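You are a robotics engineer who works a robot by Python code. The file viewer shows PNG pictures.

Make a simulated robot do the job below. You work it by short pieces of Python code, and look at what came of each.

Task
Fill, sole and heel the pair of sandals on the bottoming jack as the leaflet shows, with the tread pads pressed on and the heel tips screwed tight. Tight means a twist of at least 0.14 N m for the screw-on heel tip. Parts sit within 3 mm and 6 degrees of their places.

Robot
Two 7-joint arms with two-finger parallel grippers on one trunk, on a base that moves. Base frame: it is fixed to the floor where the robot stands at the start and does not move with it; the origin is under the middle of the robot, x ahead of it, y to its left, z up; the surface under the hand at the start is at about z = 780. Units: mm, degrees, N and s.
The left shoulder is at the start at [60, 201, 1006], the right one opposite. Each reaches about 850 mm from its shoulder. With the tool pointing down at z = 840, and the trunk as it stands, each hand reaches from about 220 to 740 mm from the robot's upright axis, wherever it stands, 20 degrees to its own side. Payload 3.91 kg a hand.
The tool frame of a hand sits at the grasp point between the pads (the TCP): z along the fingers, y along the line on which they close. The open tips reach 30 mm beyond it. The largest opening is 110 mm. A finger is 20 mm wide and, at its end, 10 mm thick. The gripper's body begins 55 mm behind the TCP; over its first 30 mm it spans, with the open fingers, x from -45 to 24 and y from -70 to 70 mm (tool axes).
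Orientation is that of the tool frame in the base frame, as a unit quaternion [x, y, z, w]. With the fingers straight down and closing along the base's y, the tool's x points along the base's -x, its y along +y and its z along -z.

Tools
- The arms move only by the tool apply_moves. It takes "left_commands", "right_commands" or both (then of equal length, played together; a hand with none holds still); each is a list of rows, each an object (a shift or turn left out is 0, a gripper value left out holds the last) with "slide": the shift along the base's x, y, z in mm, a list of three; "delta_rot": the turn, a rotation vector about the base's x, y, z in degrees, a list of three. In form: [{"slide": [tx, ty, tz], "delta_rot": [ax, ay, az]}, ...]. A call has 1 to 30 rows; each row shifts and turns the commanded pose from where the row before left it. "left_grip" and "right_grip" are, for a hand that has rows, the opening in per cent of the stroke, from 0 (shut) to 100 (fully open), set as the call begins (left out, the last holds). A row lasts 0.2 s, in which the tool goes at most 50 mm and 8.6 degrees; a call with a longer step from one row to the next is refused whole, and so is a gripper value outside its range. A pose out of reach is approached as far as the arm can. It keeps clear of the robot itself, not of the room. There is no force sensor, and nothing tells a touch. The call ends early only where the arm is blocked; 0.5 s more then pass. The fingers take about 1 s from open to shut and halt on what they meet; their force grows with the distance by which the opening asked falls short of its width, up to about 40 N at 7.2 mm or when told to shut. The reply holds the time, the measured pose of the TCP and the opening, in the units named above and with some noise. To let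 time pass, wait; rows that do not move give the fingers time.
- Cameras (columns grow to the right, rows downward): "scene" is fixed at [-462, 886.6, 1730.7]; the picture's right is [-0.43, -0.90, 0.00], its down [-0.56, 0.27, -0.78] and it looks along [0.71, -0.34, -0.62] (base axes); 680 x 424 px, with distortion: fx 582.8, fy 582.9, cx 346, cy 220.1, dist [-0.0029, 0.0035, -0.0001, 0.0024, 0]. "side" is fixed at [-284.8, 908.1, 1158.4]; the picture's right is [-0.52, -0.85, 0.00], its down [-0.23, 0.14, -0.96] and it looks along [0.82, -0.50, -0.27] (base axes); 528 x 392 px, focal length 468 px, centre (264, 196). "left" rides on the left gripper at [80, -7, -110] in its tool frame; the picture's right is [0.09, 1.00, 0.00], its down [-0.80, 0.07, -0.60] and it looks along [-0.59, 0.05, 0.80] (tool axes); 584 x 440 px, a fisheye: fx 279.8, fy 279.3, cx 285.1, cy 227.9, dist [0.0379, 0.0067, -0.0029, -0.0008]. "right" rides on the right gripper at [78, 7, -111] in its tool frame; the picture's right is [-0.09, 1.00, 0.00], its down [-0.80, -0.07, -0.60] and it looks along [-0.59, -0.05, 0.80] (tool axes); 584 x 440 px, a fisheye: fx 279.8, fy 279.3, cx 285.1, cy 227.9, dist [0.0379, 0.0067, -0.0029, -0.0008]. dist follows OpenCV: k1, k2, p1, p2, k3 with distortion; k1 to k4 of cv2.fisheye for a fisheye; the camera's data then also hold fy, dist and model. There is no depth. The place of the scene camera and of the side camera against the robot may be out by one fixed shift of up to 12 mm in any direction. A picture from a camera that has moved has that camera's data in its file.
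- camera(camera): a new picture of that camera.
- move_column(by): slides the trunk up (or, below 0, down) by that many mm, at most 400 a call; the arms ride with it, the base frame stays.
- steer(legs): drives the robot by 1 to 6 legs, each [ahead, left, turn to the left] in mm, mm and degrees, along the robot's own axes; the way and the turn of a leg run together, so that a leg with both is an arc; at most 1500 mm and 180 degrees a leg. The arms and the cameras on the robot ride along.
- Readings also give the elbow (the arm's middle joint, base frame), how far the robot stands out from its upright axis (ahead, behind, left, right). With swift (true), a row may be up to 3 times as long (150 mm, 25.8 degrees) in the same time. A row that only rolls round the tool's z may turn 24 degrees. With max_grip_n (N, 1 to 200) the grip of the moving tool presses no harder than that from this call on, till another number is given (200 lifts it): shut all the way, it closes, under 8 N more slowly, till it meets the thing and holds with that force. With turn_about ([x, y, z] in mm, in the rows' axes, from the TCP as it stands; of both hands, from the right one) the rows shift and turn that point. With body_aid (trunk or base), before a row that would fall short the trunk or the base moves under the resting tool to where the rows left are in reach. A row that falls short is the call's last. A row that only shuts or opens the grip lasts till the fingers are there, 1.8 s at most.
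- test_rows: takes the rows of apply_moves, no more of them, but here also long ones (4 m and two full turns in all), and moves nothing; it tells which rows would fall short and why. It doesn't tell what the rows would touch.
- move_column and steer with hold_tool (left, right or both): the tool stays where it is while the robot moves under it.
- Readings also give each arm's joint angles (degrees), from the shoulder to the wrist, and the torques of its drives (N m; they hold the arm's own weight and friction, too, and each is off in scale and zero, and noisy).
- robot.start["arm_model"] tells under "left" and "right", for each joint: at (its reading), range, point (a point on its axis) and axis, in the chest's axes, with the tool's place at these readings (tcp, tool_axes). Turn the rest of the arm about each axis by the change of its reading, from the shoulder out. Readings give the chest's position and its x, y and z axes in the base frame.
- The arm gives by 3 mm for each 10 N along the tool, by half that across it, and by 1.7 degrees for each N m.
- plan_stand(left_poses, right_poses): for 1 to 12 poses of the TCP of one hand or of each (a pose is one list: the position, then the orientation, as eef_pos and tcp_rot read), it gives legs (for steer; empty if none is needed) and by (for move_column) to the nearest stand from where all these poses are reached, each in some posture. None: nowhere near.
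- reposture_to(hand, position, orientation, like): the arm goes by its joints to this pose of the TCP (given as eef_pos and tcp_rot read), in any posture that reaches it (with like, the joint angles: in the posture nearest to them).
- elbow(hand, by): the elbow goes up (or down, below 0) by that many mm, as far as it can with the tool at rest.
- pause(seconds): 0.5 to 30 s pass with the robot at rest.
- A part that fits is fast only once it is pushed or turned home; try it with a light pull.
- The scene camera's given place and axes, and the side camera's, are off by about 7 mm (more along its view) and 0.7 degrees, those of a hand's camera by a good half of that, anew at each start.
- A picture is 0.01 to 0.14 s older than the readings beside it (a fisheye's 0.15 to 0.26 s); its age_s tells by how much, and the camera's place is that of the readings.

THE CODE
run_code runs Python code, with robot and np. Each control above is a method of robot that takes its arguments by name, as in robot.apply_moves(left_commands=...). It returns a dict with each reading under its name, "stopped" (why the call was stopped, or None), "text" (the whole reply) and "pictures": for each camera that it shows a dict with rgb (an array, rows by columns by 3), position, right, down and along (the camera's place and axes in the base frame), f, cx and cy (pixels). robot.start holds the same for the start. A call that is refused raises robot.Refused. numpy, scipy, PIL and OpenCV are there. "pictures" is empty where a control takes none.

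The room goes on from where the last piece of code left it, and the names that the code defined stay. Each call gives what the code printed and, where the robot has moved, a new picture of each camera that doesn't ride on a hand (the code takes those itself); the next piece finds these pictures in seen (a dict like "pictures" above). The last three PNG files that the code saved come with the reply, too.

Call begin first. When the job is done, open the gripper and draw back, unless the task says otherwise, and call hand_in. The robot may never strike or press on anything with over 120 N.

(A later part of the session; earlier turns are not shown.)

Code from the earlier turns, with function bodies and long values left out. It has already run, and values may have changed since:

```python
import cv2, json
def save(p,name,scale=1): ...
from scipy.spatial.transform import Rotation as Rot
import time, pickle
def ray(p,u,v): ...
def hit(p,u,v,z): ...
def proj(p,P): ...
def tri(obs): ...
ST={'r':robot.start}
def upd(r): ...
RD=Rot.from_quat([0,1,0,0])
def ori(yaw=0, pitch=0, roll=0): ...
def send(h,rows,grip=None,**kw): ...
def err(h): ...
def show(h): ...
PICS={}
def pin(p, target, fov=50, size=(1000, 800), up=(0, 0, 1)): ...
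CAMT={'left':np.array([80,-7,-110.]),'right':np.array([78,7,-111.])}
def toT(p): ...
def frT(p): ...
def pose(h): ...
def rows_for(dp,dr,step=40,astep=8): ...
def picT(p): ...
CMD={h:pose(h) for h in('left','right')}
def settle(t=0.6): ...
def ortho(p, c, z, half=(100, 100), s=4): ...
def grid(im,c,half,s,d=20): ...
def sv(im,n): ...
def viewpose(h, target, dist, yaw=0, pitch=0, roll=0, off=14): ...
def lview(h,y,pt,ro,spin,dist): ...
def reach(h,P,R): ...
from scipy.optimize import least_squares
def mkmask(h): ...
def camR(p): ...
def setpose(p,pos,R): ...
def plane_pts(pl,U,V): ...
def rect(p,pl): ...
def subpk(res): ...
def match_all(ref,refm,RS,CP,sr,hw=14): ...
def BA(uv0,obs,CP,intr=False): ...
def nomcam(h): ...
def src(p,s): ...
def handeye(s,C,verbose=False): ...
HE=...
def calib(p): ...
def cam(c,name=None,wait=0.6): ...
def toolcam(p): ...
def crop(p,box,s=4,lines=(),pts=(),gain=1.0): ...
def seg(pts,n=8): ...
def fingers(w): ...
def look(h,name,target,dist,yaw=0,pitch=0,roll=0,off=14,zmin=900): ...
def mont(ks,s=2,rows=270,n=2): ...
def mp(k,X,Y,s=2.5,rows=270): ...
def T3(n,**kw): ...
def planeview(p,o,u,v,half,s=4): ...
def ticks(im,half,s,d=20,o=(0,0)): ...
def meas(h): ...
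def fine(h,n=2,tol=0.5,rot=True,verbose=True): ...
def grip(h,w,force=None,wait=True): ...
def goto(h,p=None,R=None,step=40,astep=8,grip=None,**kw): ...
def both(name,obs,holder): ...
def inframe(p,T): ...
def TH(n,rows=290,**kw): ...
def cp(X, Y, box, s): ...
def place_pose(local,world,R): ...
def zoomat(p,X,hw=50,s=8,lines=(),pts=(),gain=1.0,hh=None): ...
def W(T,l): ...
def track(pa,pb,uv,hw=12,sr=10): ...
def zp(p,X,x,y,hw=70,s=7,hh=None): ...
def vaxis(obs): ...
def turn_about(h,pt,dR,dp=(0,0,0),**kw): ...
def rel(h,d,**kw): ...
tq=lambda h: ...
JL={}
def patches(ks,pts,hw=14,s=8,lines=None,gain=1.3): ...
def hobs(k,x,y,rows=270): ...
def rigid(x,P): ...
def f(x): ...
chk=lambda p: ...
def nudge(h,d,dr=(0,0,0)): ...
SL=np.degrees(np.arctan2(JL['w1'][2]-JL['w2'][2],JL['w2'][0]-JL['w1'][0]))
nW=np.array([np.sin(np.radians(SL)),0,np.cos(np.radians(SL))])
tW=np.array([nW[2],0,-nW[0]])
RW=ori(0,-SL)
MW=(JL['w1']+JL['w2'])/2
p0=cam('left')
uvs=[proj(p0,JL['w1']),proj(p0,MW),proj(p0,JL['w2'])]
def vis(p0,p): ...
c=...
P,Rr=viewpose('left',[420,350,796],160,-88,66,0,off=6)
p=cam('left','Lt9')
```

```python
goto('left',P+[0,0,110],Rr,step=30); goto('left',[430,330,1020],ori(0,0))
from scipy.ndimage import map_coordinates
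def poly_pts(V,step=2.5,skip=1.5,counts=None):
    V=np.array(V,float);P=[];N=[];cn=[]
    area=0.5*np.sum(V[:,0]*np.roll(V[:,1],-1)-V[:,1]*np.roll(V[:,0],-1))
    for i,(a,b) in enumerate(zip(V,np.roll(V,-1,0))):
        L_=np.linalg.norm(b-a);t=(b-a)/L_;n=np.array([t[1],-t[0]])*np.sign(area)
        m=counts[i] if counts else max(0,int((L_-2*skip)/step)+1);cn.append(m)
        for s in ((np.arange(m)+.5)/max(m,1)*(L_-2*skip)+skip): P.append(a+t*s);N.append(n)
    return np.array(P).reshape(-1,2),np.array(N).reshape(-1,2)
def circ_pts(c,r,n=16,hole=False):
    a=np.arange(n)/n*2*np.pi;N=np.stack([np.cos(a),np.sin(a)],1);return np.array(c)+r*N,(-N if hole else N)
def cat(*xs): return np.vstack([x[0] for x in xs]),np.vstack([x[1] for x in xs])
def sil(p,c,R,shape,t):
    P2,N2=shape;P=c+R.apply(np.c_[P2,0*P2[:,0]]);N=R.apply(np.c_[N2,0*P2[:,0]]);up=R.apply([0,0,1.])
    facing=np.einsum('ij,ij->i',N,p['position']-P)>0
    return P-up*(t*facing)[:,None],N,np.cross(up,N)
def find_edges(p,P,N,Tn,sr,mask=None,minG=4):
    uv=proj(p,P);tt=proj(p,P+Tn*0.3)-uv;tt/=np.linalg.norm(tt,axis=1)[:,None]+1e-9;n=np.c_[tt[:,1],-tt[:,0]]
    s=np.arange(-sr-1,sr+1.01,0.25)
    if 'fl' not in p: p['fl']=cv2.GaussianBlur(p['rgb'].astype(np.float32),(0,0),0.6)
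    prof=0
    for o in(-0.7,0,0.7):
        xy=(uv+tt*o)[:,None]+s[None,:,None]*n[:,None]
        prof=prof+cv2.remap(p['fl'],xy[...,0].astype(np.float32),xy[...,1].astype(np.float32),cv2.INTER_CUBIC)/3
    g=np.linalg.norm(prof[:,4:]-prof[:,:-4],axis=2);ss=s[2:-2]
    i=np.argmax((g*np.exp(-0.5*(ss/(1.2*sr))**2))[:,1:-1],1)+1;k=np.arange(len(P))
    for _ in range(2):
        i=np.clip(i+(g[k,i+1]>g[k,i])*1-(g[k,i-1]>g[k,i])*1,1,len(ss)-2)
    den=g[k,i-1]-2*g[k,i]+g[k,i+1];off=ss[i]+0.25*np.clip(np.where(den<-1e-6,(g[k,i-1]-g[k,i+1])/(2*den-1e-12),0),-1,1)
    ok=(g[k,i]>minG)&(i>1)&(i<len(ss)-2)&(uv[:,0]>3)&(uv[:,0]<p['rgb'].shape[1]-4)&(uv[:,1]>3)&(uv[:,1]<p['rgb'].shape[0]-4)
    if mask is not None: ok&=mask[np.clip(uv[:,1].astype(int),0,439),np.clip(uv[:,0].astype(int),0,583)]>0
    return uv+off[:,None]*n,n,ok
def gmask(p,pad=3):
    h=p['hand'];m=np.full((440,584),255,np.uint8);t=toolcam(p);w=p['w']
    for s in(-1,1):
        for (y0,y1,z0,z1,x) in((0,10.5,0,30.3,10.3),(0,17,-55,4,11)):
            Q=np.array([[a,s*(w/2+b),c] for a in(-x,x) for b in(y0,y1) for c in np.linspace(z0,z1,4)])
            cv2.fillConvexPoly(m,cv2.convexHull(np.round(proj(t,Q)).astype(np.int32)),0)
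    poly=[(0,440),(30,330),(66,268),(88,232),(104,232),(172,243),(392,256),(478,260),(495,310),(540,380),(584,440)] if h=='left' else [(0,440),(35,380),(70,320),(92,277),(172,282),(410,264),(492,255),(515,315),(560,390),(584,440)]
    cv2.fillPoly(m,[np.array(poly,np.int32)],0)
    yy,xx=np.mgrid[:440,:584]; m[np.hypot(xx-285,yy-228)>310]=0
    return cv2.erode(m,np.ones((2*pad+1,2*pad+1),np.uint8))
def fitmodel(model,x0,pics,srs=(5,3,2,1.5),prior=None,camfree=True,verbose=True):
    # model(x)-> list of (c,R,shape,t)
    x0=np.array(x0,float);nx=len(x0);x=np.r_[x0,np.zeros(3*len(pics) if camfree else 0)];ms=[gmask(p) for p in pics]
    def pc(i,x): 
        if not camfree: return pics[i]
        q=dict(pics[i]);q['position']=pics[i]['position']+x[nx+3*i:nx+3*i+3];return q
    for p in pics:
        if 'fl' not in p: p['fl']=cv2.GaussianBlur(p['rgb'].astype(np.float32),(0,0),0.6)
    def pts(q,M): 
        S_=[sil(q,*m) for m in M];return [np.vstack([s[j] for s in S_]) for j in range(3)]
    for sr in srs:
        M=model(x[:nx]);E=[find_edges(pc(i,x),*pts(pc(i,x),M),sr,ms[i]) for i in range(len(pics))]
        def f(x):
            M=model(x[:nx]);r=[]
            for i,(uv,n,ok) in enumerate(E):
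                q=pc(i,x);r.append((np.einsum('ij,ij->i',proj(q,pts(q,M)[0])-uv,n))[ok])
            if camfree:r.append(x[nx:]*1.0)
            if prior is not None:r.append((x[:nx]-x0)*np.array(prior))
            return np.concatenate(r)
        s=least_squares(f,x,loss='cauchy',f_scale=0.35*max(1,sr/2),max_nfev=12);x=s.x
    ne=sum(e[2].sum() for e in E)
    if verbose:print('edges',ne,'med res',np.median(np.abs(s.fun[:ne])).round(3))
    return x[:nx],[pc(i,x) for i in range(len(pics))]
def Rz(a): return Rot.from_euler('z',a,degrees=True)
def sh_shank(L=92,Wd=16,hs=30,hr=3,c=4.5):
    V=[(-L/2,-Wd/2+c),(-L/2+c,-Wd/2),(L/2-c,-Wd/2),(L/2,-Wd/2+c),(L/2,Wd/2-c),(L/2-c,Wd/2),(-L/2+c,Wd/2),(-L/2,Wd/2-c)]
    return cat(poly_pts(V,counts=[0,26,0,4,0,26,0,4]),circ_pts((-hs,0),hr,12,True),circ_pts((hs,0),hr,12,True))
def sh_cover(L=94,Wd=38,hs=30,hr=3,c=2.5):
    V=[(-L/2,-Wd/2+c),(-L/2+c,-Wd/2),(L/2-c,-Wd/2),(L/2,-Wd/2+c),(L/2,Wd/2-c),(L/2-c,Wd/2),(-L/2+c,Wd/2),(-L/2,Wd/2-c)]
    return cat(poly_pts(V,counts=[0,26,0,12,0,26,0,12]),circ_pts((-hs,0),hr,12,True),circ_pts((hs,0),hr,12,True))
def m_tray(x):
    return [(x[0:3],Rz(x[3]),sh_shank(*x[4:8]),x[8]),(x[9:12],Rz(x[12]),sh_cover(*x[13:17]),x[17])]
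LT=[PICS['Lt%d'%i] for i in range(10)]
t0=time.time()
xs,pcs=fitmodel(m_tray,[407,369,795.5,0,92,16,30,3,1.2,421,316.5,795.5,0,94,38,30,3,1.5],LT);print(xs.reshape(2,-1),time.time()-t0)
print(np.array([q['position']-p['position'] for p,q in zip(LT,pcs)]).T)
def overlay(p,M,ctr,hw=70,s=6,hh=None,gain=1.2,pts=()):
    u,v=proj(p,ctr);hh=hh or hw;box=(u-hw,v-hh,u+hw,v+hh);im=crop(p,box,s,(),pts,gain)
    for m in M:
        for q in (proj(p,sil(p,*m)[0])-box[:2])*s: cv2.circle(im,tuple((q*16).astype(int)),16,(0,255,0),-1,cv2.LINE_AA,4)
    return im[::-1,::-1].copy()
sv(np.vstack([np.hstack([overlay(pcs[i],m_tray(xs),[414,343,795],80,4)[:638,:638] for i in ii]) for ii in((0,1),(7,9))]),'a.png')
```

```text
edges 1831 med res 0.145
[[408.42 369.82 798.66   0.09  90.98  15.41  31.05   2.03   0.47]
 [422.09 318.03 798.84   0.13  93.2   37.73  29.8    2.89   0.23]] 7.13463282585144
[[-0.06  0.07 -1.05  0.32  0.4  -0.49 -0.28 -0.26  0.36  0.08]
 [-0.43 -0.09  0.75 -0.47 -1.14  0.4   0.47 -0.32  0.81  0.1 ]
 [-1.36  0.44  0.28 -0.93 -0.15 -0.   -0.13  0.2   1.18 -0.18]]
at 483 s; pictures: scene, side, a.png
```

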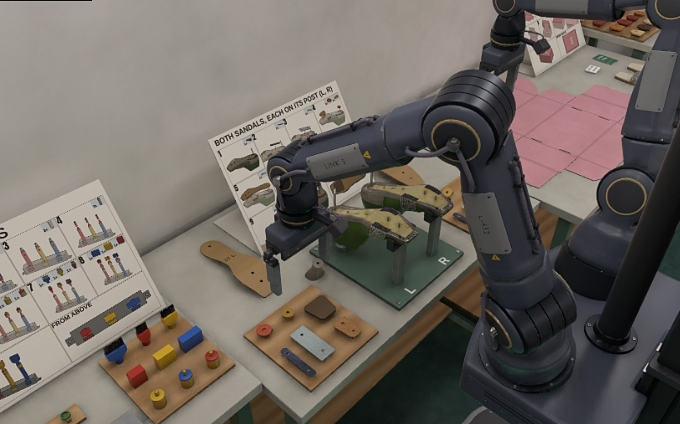

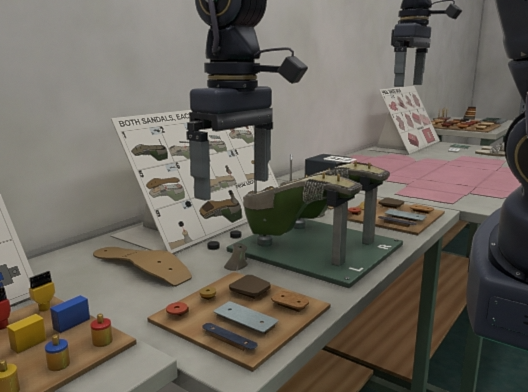

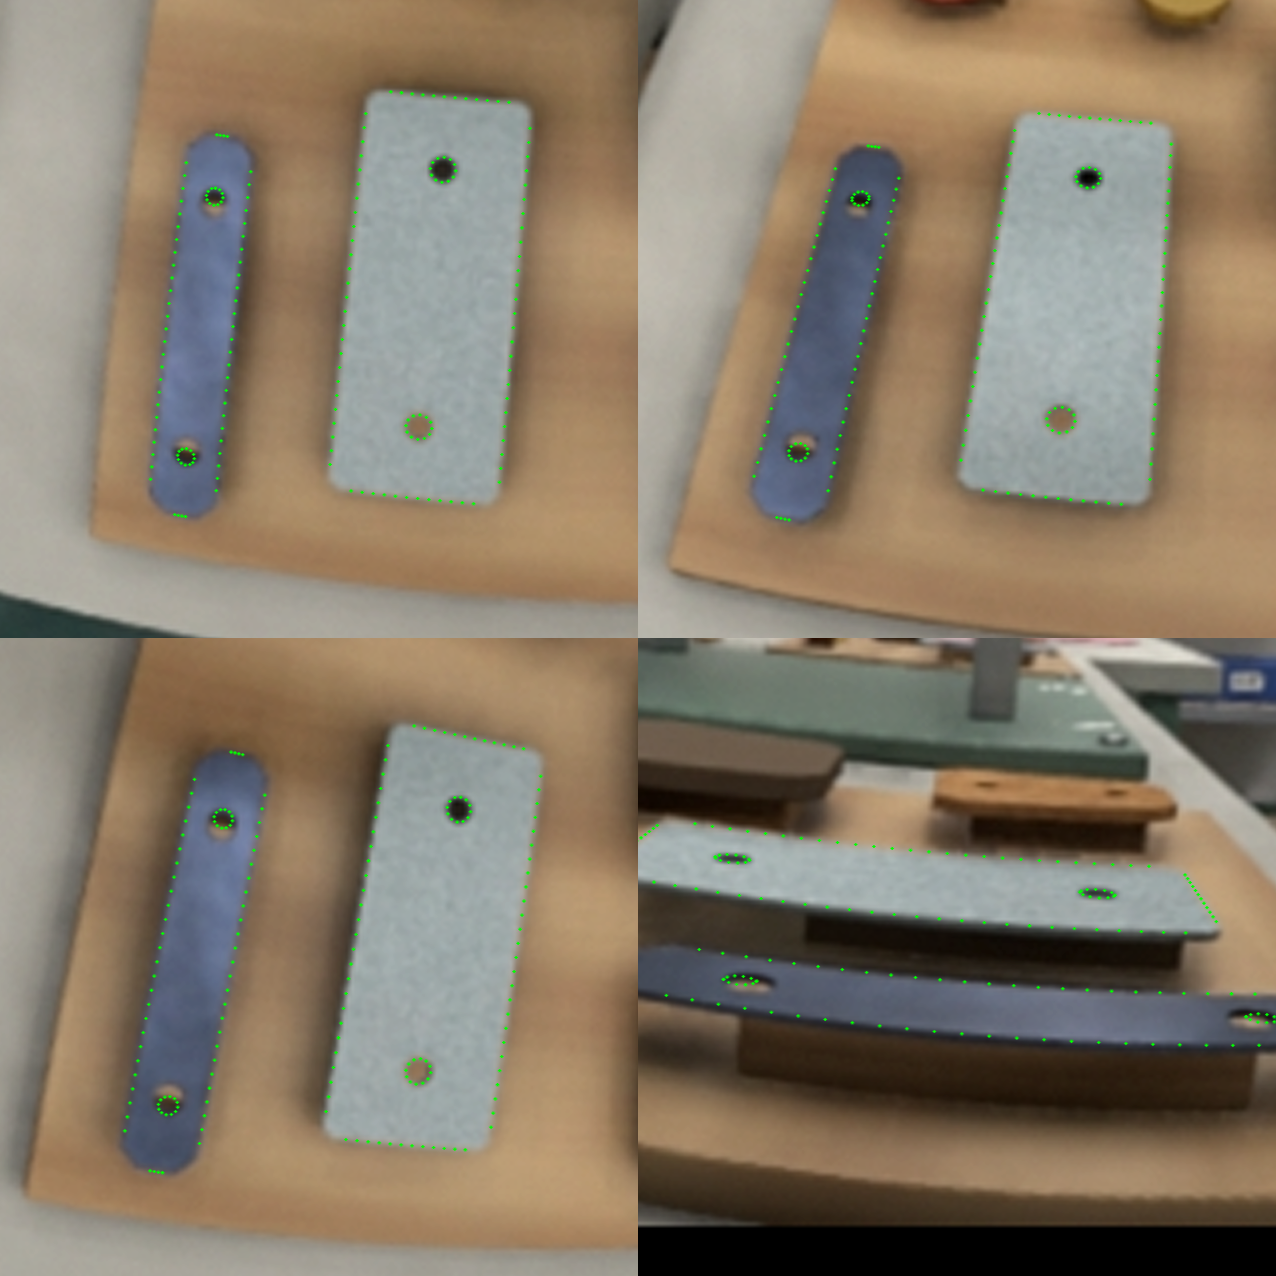

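```python
SH={'shank':(sh_shank(91.3,15.6,29.8,2.9),0.6),'cover':(sh_cover(93.2,37.7,29.8,2.9),0.3)}
def outer(sh,n): return sh[0][:n],sh[1][:n]
def m_fix(x,xs): return [(xs[0:3]+x,Rz(xs[3]),outer(SH['shank'][0],60),0.5),(xs[9:12]+x,Rz(xs[12]),SH['cover'][0],0.3)]
def depthcheck(ks,xs):
    A=[];b=[]
    for k in ks:
        p=PICS[k];c=xs[9:12]
        uv=proj(p,c)
        if not(20<uv[0]<564 and 30<uv[1]<235):continue
        x,_=fitmodel(lambda x:m_fix(x,xs),[0,0,0],[p],srs=(4,2,1.5),camfree=False,verbose=False)
        zt=p['T'][1].apply([0,0,1.]);v=c-p['position'];print(k,x,np.linalg.norm(v).round(),end=' | ')
        if np.linalg.norm(x)>4: continue
        A.append(np.c_[np.eye(3),zt,v/100]);b.append(x)
    A=np.vstack(A);b=np.concatenate(b);s=np.linalg.lstsq(A,b,rcond=None)[0];r=A@s-b
    print('\noffset, camera further back by, model too small by %',s,np.sqrt(np.diag(np.linalg.inv(A.T@A)))*r.std(),r.std())
depthcheck(['Lt%d'%i for i in range(10)]+['J0','J3','P5','P6','Lh0','Ls3'],xs)
RTp=[PICS[k] for k in('Rt0','Rt1','Rt2','Rt3')]
for k,(x_,y_) in dict(shank=(566,1150),cover=(721,1143)).items(): print(k,hit(*mp('Rt0',x_,y_),798.7))
c1=hit(*mp('Rt0',566,1150),798.7);c2=hit(*mp('Rt0',721,1143),798.7)
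def m_tr(x): return [(x[0:3],Rz(x[3]),outer(SH['shank'][0],60),0.5),(x[4:7],Rz(x[7]),SH['cover'][0],0.3)]
xr,pcs=fitmodel(m_tr,np.r_[c1,0,c2,0],RTp);print(xr)
xsr=np.zeros(18);xsr[:4]=xr[:4];xsr[9:13]=xr[4:]
depthcheck(['Rt0','Rt1','Rt2','Rt3','Q5','Q6'],xsr)
```

```text
Lt0 [0.11 0.44 1.64] 264.0 | Lt1 [ 0.    0.1  -0.52] 254.0 | Lt2 [ 1.   -0.75 -0.29] 271.0 | Lt3 [-0.32  0.47  1.12] 263.0 | Lt4 [-0.4   1.16  0.1 ] 266.0 | Lt5 [ 0.52 -0.39  0.26] 263.0 | Lt6 [ 0.28 -0.43  0.08] 266.0 | Lt7 [ 0.26  0.25 -0.41] 257.0 | Lt8 [-0.34 -0.79 -1.12] 258.0 | Lt9 [-0.14 -0.27  0.15] 190.0 | J0 [-0.79 -2.29  1.46] 485.0 | J3 [-0.55 -1.11 -1.5 ] 461.0 | P5 [-0.24 -2.42  0.49] 464.0 | 
offset, camera further back by, model too small by % [-0.01 -0.13 -0.55  0.66 -0.48] [0.2  0.23 0.49 0.66 0.15] 0.712774132243774
shank [ 410.09 -230.83  798.7 ]
cover [ 410.09 -285.01  798.7 ]
edges 630 med res 0.109
[ 408.73 -230.31  799.43   -0.03  408.69 -285.01  799.19    0.05]
Rt0 [1.12 0.28 0.16] 253.0 | Rt1 [-0.33 -0.12 -0.04] 239.0 | Rt2 [-0.01 -0.3  -0.36] 246.0 | Rt3 [0.09 1.06 0.91] 250.0 | Q5 [0.99 1.04 0.57] 432.0 | 
offset, camera further back by, model too small by % [ 0.41  0.31 -1.84 -1.55 -0.22] [0.2  0.21 0.94 1.12 0.18] 0.4366372557888046
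at 483 s; pictures: none, as the robot has not moved
```

```python
HE['left']=(HE['left'][0]+[0,0,-0.6],HE['left'][1])
SH={'shank':(sh_shank(91.8,15.7,30,2.9),0.6),'cover':(sh_cover(93.7,37.9,30,2.9),0.3)}
SH['shank_o']=(outer(SH['shank'][0],60),0.5)
def fitpart(p,name,c,R,dof='xyzr',srs=(5,3,1.5),prior=None,verbose=False):
    sh,t_=SH[name];c=np.array(c,float)
    def pose_(x): return c+R.apply(x[:3]),R*Rot.from_rotvec(x[3:6],degrees=True)
    pr=np.array([0.05,0.05,0.05,30,30,0.05]) if prior is None else np.array(prior,float)
    x,_=fitmodel(lambda x:[(*pose_(x),sh,t_)],np.zeros(6),[p] if isinstance(p,dict) else p,srs=srs,prior=pr,camfree=not isinstance(p,dict),verbose=verbose)
    return pose_(x)
def moveby(h,p,Pdes,Rdes,**kw):
    # closed-loop: move by (desired - measured in the same picture)
    P,R=p['T'];dR=Rdes*R.inv()
    if np.degrees(dR.magnitude())<0.3: dR=Rot.identity()
    CMD[h]=(P,dR.inv()*Rdes); return goto(h,Pdes,Rdes,**kw)
def approach(h,name,c,R,opening,depth,gx=0,spin=0,zprior=0.6,tol=(1.2,0.7,0.45),hov=22):
    # tips 'depth' below the top face; gx: grasp offset along the part's x
    def des(c,R): return c+R.apply([gx,0,30-depth]),R*ori(spin,0)
    Pd,Rd=des(c,R);up=R.apply([0,0,1.])
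    goto(h,Pd+up*(hov+40),Rd,grip=opening/1.1);goto(h,Pd+up*hov,Rd,step=20)
    for i,hh in enumerate([depth+2.5,0,0,0,0,0]):
        p=cam(h);c,R=fitpart(p,name,c,R,prior=[.05,.05,zprior,30,30,.05]);Pd,Rd=des(c,R)
        e=R.inv().apply(p['T'][0]-Pd);print(i,'part',c,R.as_rotvec(degrees=True),'err',e)
        if i>=2 and np.all(np.abs(e)<tol) or i==5: break
        moveby(h,p,Pd+up*hh,Rd,step=10)
    return p,c,R
p,c,R_=approach('left','shank_o',xs[0:3],Rz(xs[3]),28,2.1)
sv(overlay(p,[(c,R_,*SH['shank'])],c,60,6,hh=95),'a.png')
```

```text
0 part [407.97 370.53 798.92] [0.   0.   0.06] err [-0.63 -0.49 21.19]
1 part [408.5  369.47 798.92] [0.   0.   0.13] err [-0.15 -0.61  5.24]
2 part [407.4  370.9  800.24] [0.   0.   0.05] err [ 0.7  -0.25 -1.96]
3 part [407.94 370.96 800.72] [0.   0.   0.16] err [0.43 0.34 0.87]
4 part [407.95 370.22 800.45] [0.   0.   0.03] err [ 0.03 -0.13 -0.19]
at 491 s; pictures: scene, side, a.png
```

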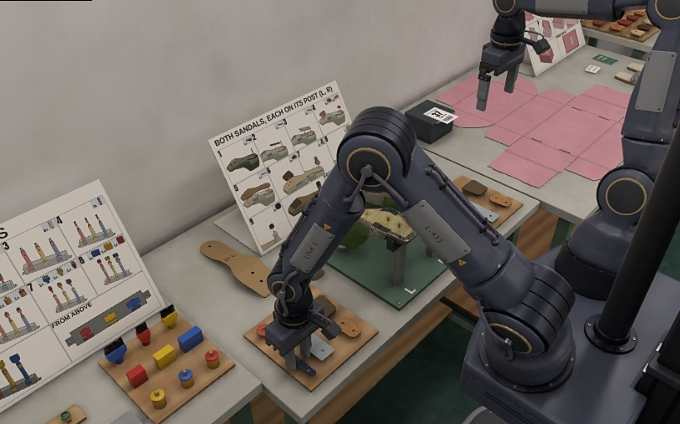

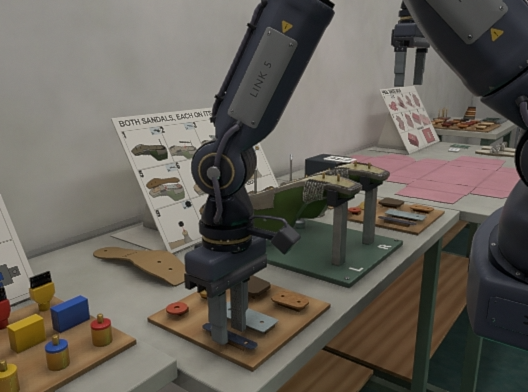

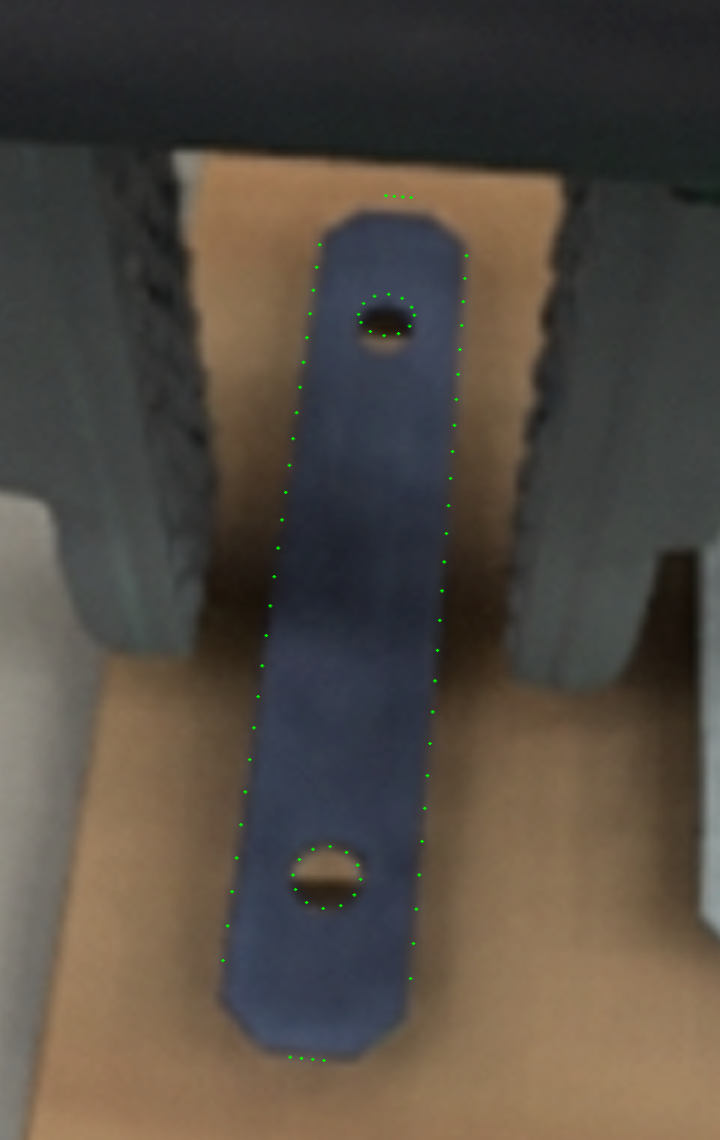

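```python
def sh_plate(L,Wd,c,cn,holes=True,hr=3):
    V=[(-L/2,-Wd/2+c),(-L/2+c,-Wd/2),(L/2-c,-Wd/2),(L/2,-Wd/2+c),(L/2,Wd/2-c),(L/2-c,Wd/2),(-L/2+c,Wd/2),(-L/2,Wd/2-c)]
    o=poly_pts(V,counts=cn,skip=1.2)
    return cat(o,circ_pts((-30,0),hr,12,True),circ_pts((30,0),hr,12,True)) if holes else o
SH['shank']=(sh_plate(92,16,4.5,[3,16,3,8,3,16,3,8]),0.6);SH['shank_o']=(sh_plate(92,16,4.5,[3,16,3,8,3,16,3,8],False),0.6)
SH['cover']=(sh_plate(94,38,2.5,[0,18,0,14,0,18,0,14]),0.4)
def fitpart(p,name,c,R,srs=(6,4,2,1.5),prior=None,verbose=False):
    sh,t_=SH[name];c=np.array(c,float)
    def pose_(x): return c+R.apply(x[:3]),R*Rot.from_rotvec(x[3:6],degrees=True)
    pr=np.r_[[0.05,0.05,0.05,30,30,0.05] if prior is None else prior,1.5]
    x,_=fitmodel(lambda x:[(*pose_(x),(sh[0]+sh[1]*x[6],sh[1]),t_)],np.zeros(7),[p] if isinstance(p,dict) else p,srs=srs,prior=pr,camfree=not isinstance(p,dict),verbose=verbose)
    ST['bias']=x[6]
    return pose_(x)
c2,R2=fitpart(p,'shank_o',[408.4,370,798.6],R_,verbose=True);print(c2,ST['bias'],R2.as_rotvec(degrees=True))
sv(overlay(p,[(c2,R2,*SH['shank'])],c2,40,6,hh=85),'a.png')
```

```text
edges 60 med res 0.161
[408.84 370.43 796.62] 0.09552627324882941 [ 0.    0.   -0.06]
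at 491 s; pictures: a.png
```

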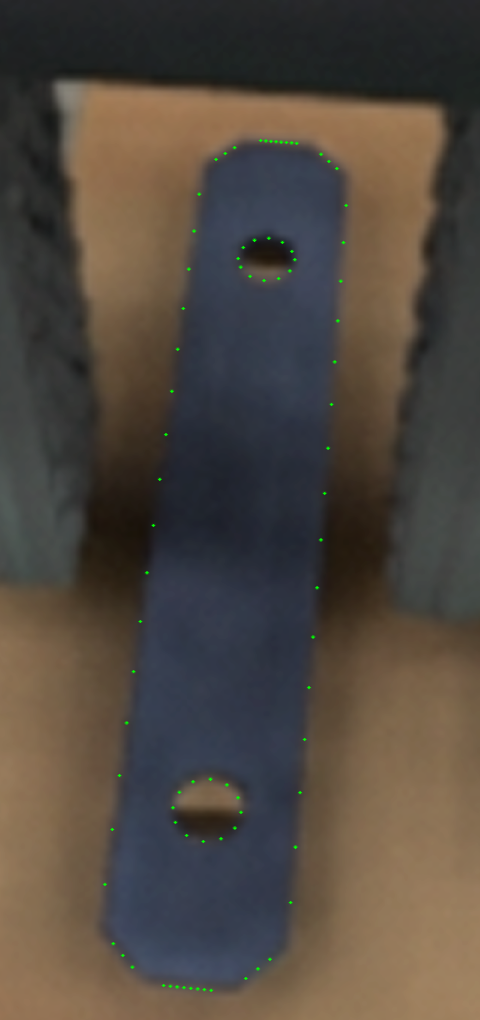

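```python
rel('left',[0,0,8]); grip('left',0,force=10)
goto('left',[408.5,370.2,832.5],step=3)
cc=np.array([422.1,318.2,797.5]);Rc=Rz(0.1)
for i in range(10):
    p=cam('left');c_,_=fitpart(p,'cover',cc,Rc,srs=(4,2,1.5))
    print(CMD['left'][0][2].round(1),'read tip z',(p['T'][0][2]-30).round(2),'cover z',c_[2].round(2),'tip above cover',(p['T'][0][2]-30-c_[2]).round(2),ST['bias'].round(2),tq('left')[[1,3]])
    if i>0 and p['T'][0][2]-CMD['left'][0][2]-e0>2.5 : break
    if i==0:e0=p['T'][0][2]-CMD['left'][0][2]
    rel('left',[0,0,-1.0])
rel('left',[0,0,10])
```

```text
832.5 read tip z 802.29 cover z 797.87 tip above cover 4.42 -0.0 [-12.81  -2.19]
831.5 read tip z 801.02 cover z 797.26 tip above cover 3.76 -0.02 [-12.25  -2.07]
830.5 read tip z 800.33 cover z 798.17 tip above cover 2.15 -0.04 [-12.58  -2.27]
829.5 read tip z 798.1 cover z 796.61 tip above cover 1.49 -0.02 [-12.49  -2.21]
828.5 read tip z 798.45 cover z 797.74 tip above cover 0.71 -0.04 [-12.58  -2.2 ]
827.5 read tip z 798.76 cover z 798.13 tip above cover 0.63 -0.03 [-11.23  -1.46]
826.5 read tip z 798.71 cover z 798.07 tip above cover 0.64 -0.03 [-10.15  -1.67]
825.5 read tip z 797.59 cover z 796.93 tip above cover 0.66 -0.02 [-9.46 -1.47]
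824.5 read tip z 798.32 cover z 797.9 tip above cover 0.42 -0.03 [-9.83 -2.02]
at 504 s; pictures: scene, side
```

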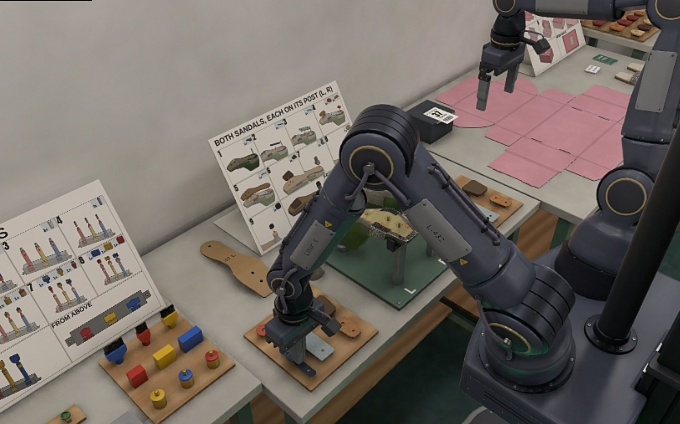

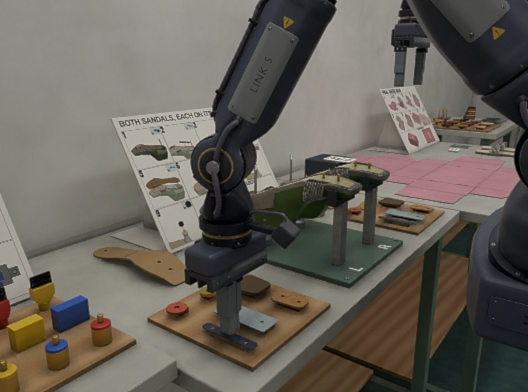

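```python
def sh_plate(L,Wd,c,cn,holes=True,hr=2.95):
    V=[(-L/2,-Wd/2+c),(-L/2+c,-Wd/2),(L/2-c,-Wd/2),(L/2,-Wd/2+c),(L/2,Wd/2-c),(L/2-c,Wd/2),(-L/2+c,Wd/2),(-L/2,Wd/2-c)]
    o=poly_pts(V,counts=cn,skip=1.2)
    return cat(o,circ_pts((-29.82,0),hr,12,True),circ_pts((29.82,0),hr,12,True)) if holes else o
SH['shank']=(sh_plate(91.1,15.9,4.5,[3,16,3,8,3,16,3,8]),0.6);SH['shank_o']=(sh_plate(91.1,15.9,4.5,[3,16,3,8,3,16,3,8],False),0.6)
SH['cover']=(sh_plate(93.45,37.8,2.5,[0,18,0,14,0,18,0,14]),0.4)
def approach(h,name,c,R,opening,depth,gx=0,spin=0,zprior=0.15,tol=(1.2,0.7,0.4),hov=22,far=True,extra=None):
    def des(c,R): return c+R.apply([gx,0,30-depth]),R*ori(spin,0)
    c=np.array(c,float);Pd,Rd=des(c,R);up=R.apply([0,0,1.])
    if far: goto(h,Pd+up*(hov+40),Rd,grip=opening/1.1)
    goto(h,Pd+up*hov,Rd,step=20,grip=opening/1.1)
    for i,hh in enumerate([depth+2.5,0,0,0,0,0,0]):
        p=cam(h);c,R=fitpart(p,name,c,R,prior=[.05,.05,zprior,30,30,.05]);Pd,Rd=des(c,R)
        e=R.inv().apply(p['T'][0]-Pd);print(i,'part',c,R.as_rotvec(degrees=True),'err',e,'bias %.2f'%ST['bias'],extra(p) if extra else '')
        if i>=2 and np.all(np.abs(e)<tol) or i==6: break
        moveby(h,p,Pd+up*hh,Rd,step=10)
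    return p,c,R
p,c,R_=approach('left','shank_o',[408.4,370.2,798.4],Rz(0),28,2.1,far=False,hov=14,extra=lambda p:fitpart(p,'cover',cc+[0,0,1],Rc)[0])
sv(overlay(p,[(c,R_,*SH['shank'])],c,40,5,hh=85),'a.png')
```

```text
0 part [407.88 370.07 799.42] [0.   0.   0.05] err [-0.27 -1.44 12.86] bias 0.05 [421.69 318.67 800.34]
1 part [407.8 370.6 799.2] [0.   0.   0.06] err [-0.27 -0.34  5.19] bias 0.02 [421.51 319.2  799.91]
2 part [407.97 371.08 799.97] [0.   0.   0.15] err [ 0.04 -0.01 -0.78] bias 0.01 [421.95 319.72 800.31]
3 part [407.7  370.85 799.45] [-0.    0.    0.05] err [ 0.34 -0.06 -0.26] bias -0.02 [421.56 319.54 799.72]
at 509 s; pictures: scene, side, a.png
```

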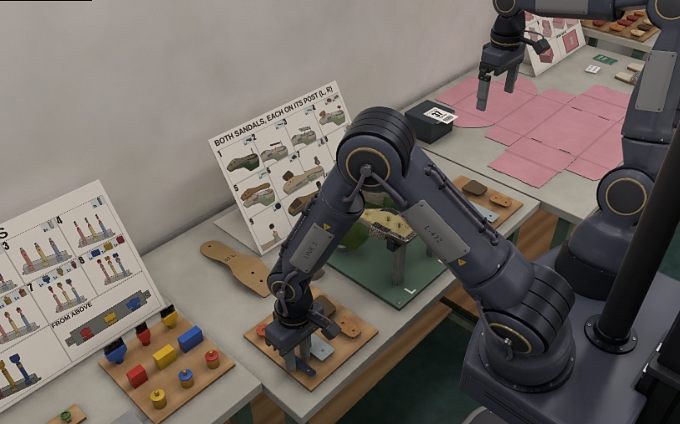

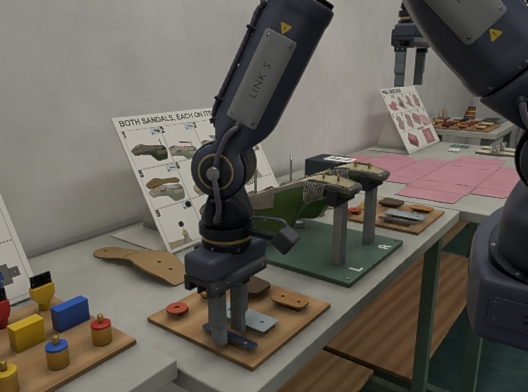

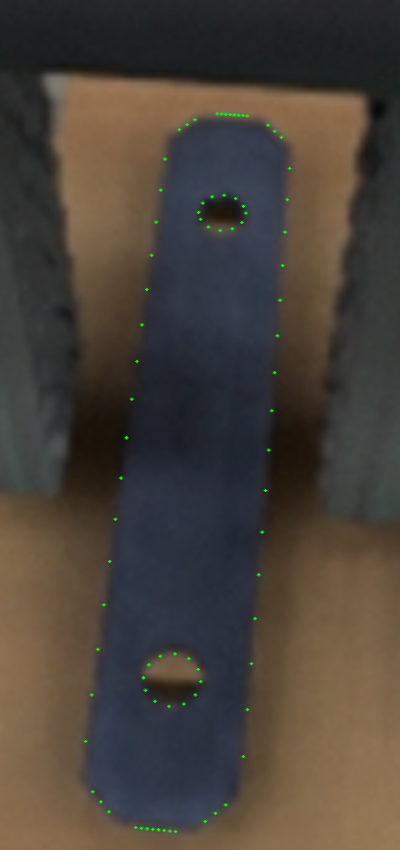

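```python
def inhand(p,name,c,R,prior=(.05,.05,.05,3,.3,.1),srs=(5,3,2,1.5)):
    T=p['T'];t=toolcam(p);return fitpart(t,name,c,R,prior=prior,srs=srs)
def totool(p,c,R): T=p['T'];return T[1].inv().apply(c-T[0]),T[1].inv()*R
rel('left',[0,0,-0.8]);p=cam('left');c,R_=fitpart(p,'shank_o',c,R_);ct,Rt=totool(p,c,R_);print(ct,p['T'][0])
print(grip('left',0,force=15)); p1=cam('left')
rel('left',[0,0,15],step=5);p2=cam('left');print(p2['w'])
for q in(p1,p2):
    ct,Rt=inhand(q,'shank_o',ct,Rt);print(ct,(Rt*RD.inv()).as_rotvec(degrees=True),ST['bias'])
sv(np.hstack([overlay(toolcam(q),[(ct,Rt,*SH['shank'])],ct,40,5,hh=85,gain=1.6) for q in(p1,p2)]),'a.png')
```

```text
[ 0.44 -0.82 27.19] [407.65 371.87 827.02]
15.2
15.2
[ 0.51  0.21 26.3 ] [ 0.19  0.29 -0.09] 0.02635958120716781
[ 0.61  0.13 25.85] [ 0.19  0.5  -0.04] -0.06361311456669297
at 514 s; pictures: scene, side, a.png
```

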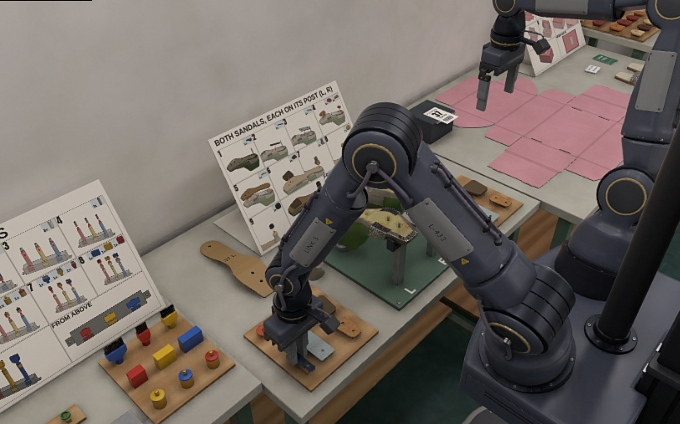

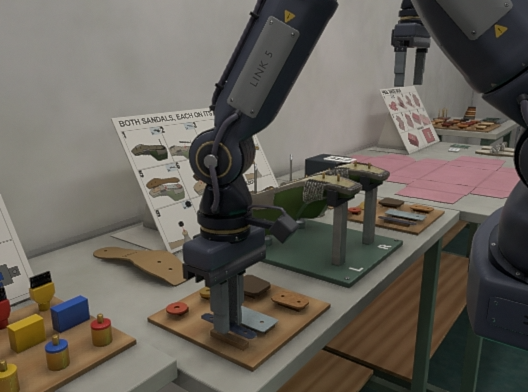

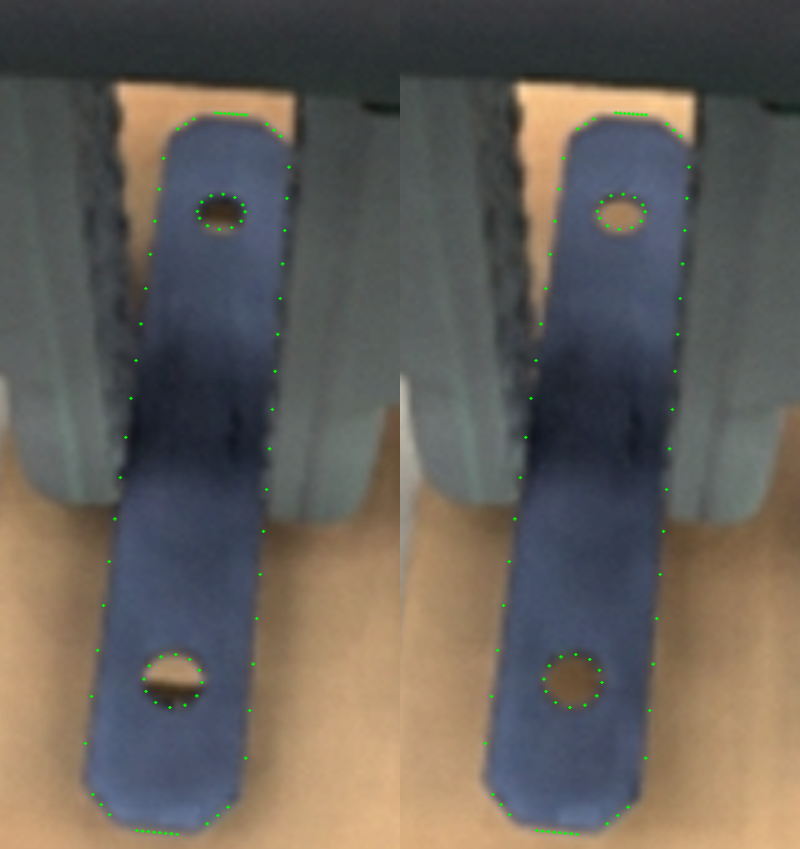

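```python
def gmask(p,pad=2):
    h=p['hand'];m=np.full((440,584),255,np.uint8);t=toolcam(p);w=p['w']
    for s in(-1,1):
        for (y0,y1,z0,z1,x) in((0,10.5,0,30.3,10.3),(0,17,-55,4,11)):
            Q=np.array([[a,s*(w/2+b),c] for a in(-x,x) for b in(y0,y1) for c in np.linspace(z0,z1,4)])
            cv2.fillConvexPoly(m,cv2.convexHull(np.round(proj(t,Q)).astype(np.int32)),0)
    poly=[(0,440),(30,330),(66,268),(88,234),(104,234),(172,245),(392,259),(478,262),(495,310),(540,380),(584,440)] if h=='left' else [(0,440),(35,380),(70,320),(92,279),(165,284),(417,268),(492,257),(515,315),(560,390),(584,440)]
    cv2.fillPoly(m,[np.array(poly,np.int32)],0)
    yy,xx=np.mgrid[:440,:584]; m[np.hypot(xx-285,yy-228)>310]=0
    return cv2.erode(m,np.ones((2*pad+1,2*pad+1),np.uint8))
for nm in('shank_o','shank'):
    c_,R2=inhand(p2,nm,[0.4,0,28],Rt,prior=(.05,.05,.05,3,3,.1));print(c_,(R2*RD.inv()).as_rotvec(degrees=True),ST['bias'])
    c3,R3=fitpart(p,nm,[408.4,370.5,798.4],R_,prior=[.05,.05,.05,30,30,.05]);print(c3,totool(p,c3,R3)[0])
ct,Rt=c_,R2
sv(overlay(toolcam(p2),[(ct,Rt,*SH['shank'])],ct,40,5,hh=85,gain=1.6),'a.png')
```

```text
[ 0.47  0.15 26.37] [ 0.18  0.5  -0.06] -0.020569093077037297
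[407.38 371.18 798.88] [ 0.18 -0.78 28.14]
[ 0.28  0.16 26.83] [ 0.18  0.48 -0.11] 0.06245919944740953
[407.26 371.17 799.42] [ 0.3  -0.79 27.6 ]
at 514 s; pictures: a.png
```

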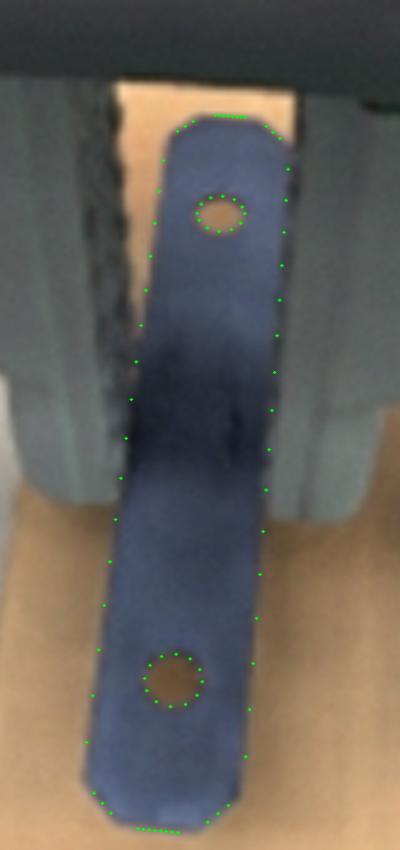

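```python
RPW=Rot.from_euler('y',SL,degrees=True)
def toolfor(c,R,ct,Rt): Rw=R*Rt.inv();return np.array(c)-Rw.apply(ct),Rw
def cyl(c,n,r,k=24):
    n=np.array(n,float);u=np.cross(n,[0,1,0.]);u/=np.linalg.norm(u);v=np.cross(n,u);a=np.linspace(0,2*np.pi,k+1)
    return np.array(c)+r*(np.cos(a)[:,None]*u+np.sin(a)[:,None]*v)
ct=np.array([0.3,0.15,27.2]);Rt=Rot.from_rotvec([0,0.2,-0.1],degrees=True)*RD
goto('left',[420,330,1000],ori(0,0));goto('left',[540,100,1050],ori(0,-12))
Pd,Rd=toolfor(MW+nW*30,RPW,ct,Rt);goto('left',Pd,Rd,step=25)
p=cam('left');Pd,Rd=toolfor(MW+nW*8,RPW,ct,Rt);moveby('left',p,Pd,Rd,step=10)
p=cam('left');Pd,Rd=toolfor(MW+nW*3.2,RPW,ct,Rt);moveby('left',p,Pd,Rd,step=10)
p=cam('left');print(RPW.inv().apply(p['T'][0]-Pd))
def pegview(p,J,ks=('w1','w2','f2'),hw=16,s=12,gain=1.5,r=2.4):
    return np.hstack([zoomat(p,J[k],hw,s,[cyl(J[k],nW if k[0]=='w' else [0,0,1],r)],[],gain)[:2*hw*s-2,:2*hw*s-2] for k in ks])
sv(pegview(p,JL),'a.png');sv(crop(p,(150,0,430,270),2.5,gain=1.3)[::-1,::-1].copy(),'b.png')
```

```text
[-1.08 -0.92  0.83]
at 524 s; pictures: scene, side, a.png, b.png
```

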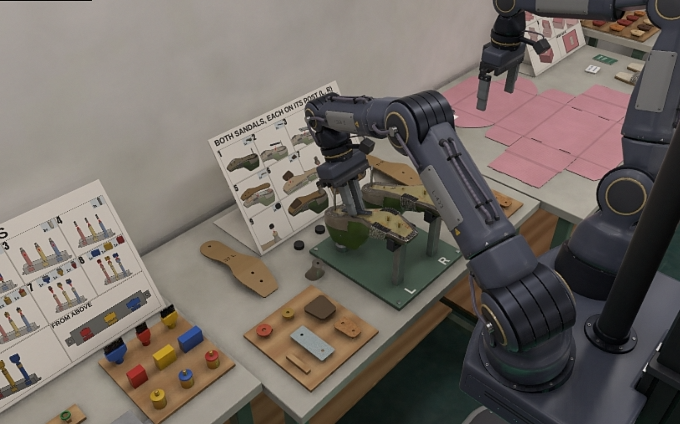

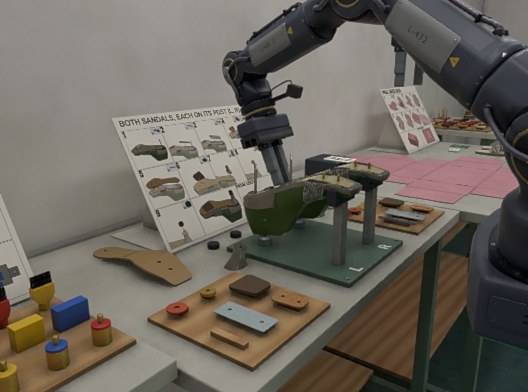

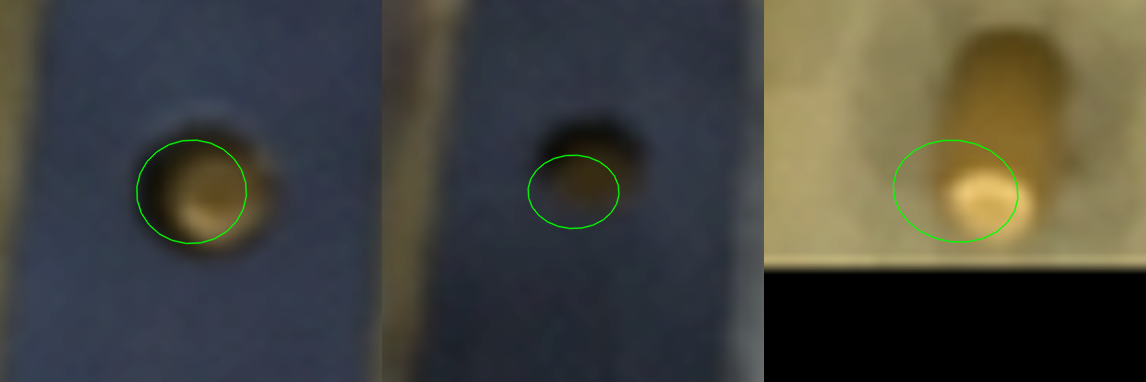

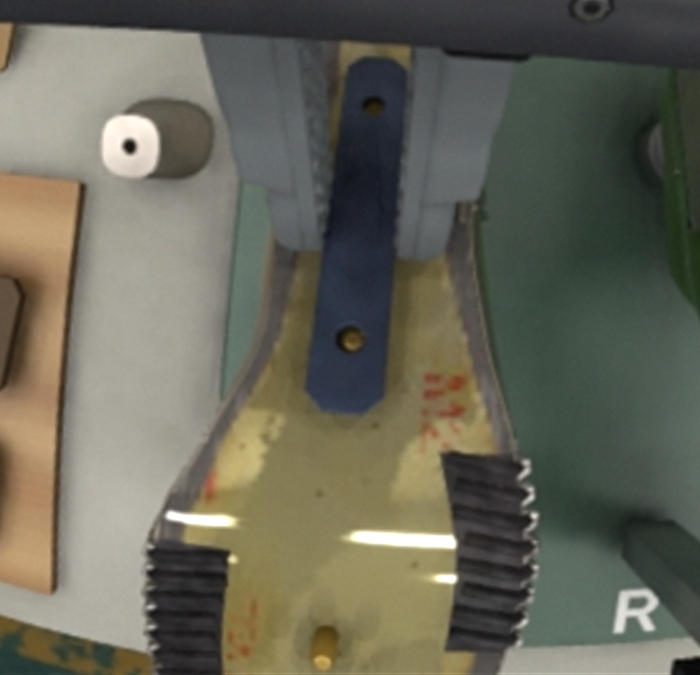

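```python
def holeview(p,ct,Rt,xs=(-29.8,29.8),hw=14,s=12,gain=1.7):
    t=toolcam(p);return np.hstack([zoomat(t,ct+Rt.apply([x,0,0]),hw,s,[],[],gain)[:2*hw*s-2,:2*hw*s-2] for x in xs])
ims=[];t0_=tq('left')
for i,d in enumerate([tW*0.4+[0,-0.3,0]-nW*2,-nW*1.5,-nW*1.2]):
    rel('left',d,step=2);p=cam('left');print(RPW.inv().apply(W(p['T'],ct)-MW),tq('left')-t0_,p['w'])
    ims.append(holeview(p,ct,Rt))
    if (tq('left')-t0_)[1]>1.6:break
sv(np.vstack(ims),'a.png')
```

```text
[-0.5  -1.26  2.3 ] [-0.08 -0.05 -0.06  0.36  0.01  0.01 -0.04] 15.2
[-0.25 -0.3   1.21] [ 0.15  0.3  -0.02  0.36 -0.03 -0.07 -0.03] 15.2
[-0.2   0.16  0.42] [-0.05  1.04  0.23  1.56  0.02  0.4  -0.03] 15.2
at 527 s; pictures: scene, side, a.png
```

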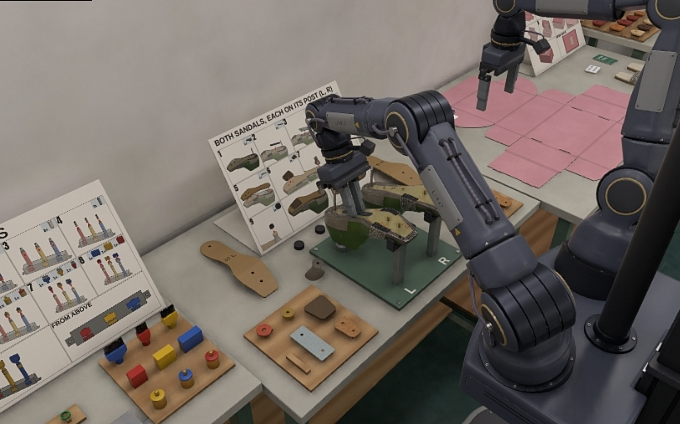

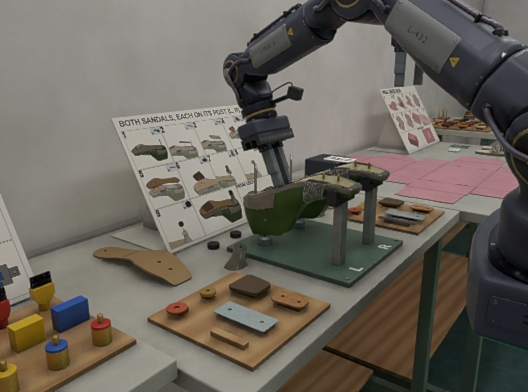

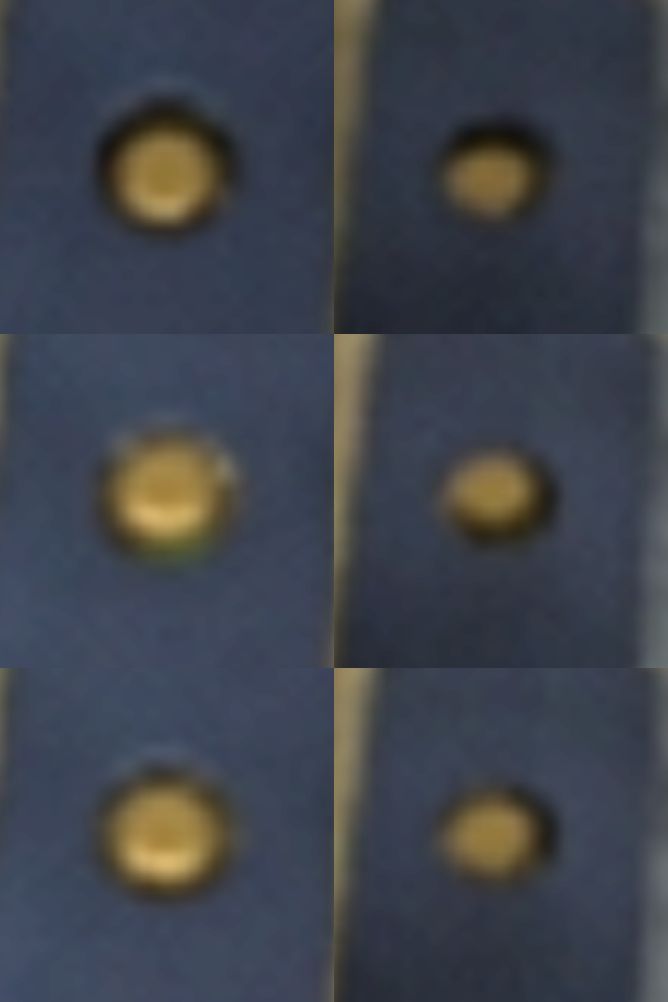

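```python
grip('left',24); p=cam('left'); rel('left',nW*6,step=3);rel('left',nW*20,step=10); p2=cam('left')
for q in(p,p2):
    c_,R2=fitpart(q,'shank',MW-nW*2,RPW,prior=[.05,.05,.05,3,3,.1]);print(RPW.inv().apply(c_-MW),(RPW.inv()*R2).as_rotvec(degrees=True))
sv(np.hstack([zoomat(q,MW,45,5,gain=1.4,hh=85)[:845,:445] for q in(p,p2)]),'a.png')
```

```text
[ 1.12 -0.07 -1.56] [ 0.    0.01 -0.09]
[ 1.52 -0.3  -0.62] [-0.   -0.03 -0.21]
at 531 s; pictures: scene, side, a.png
```

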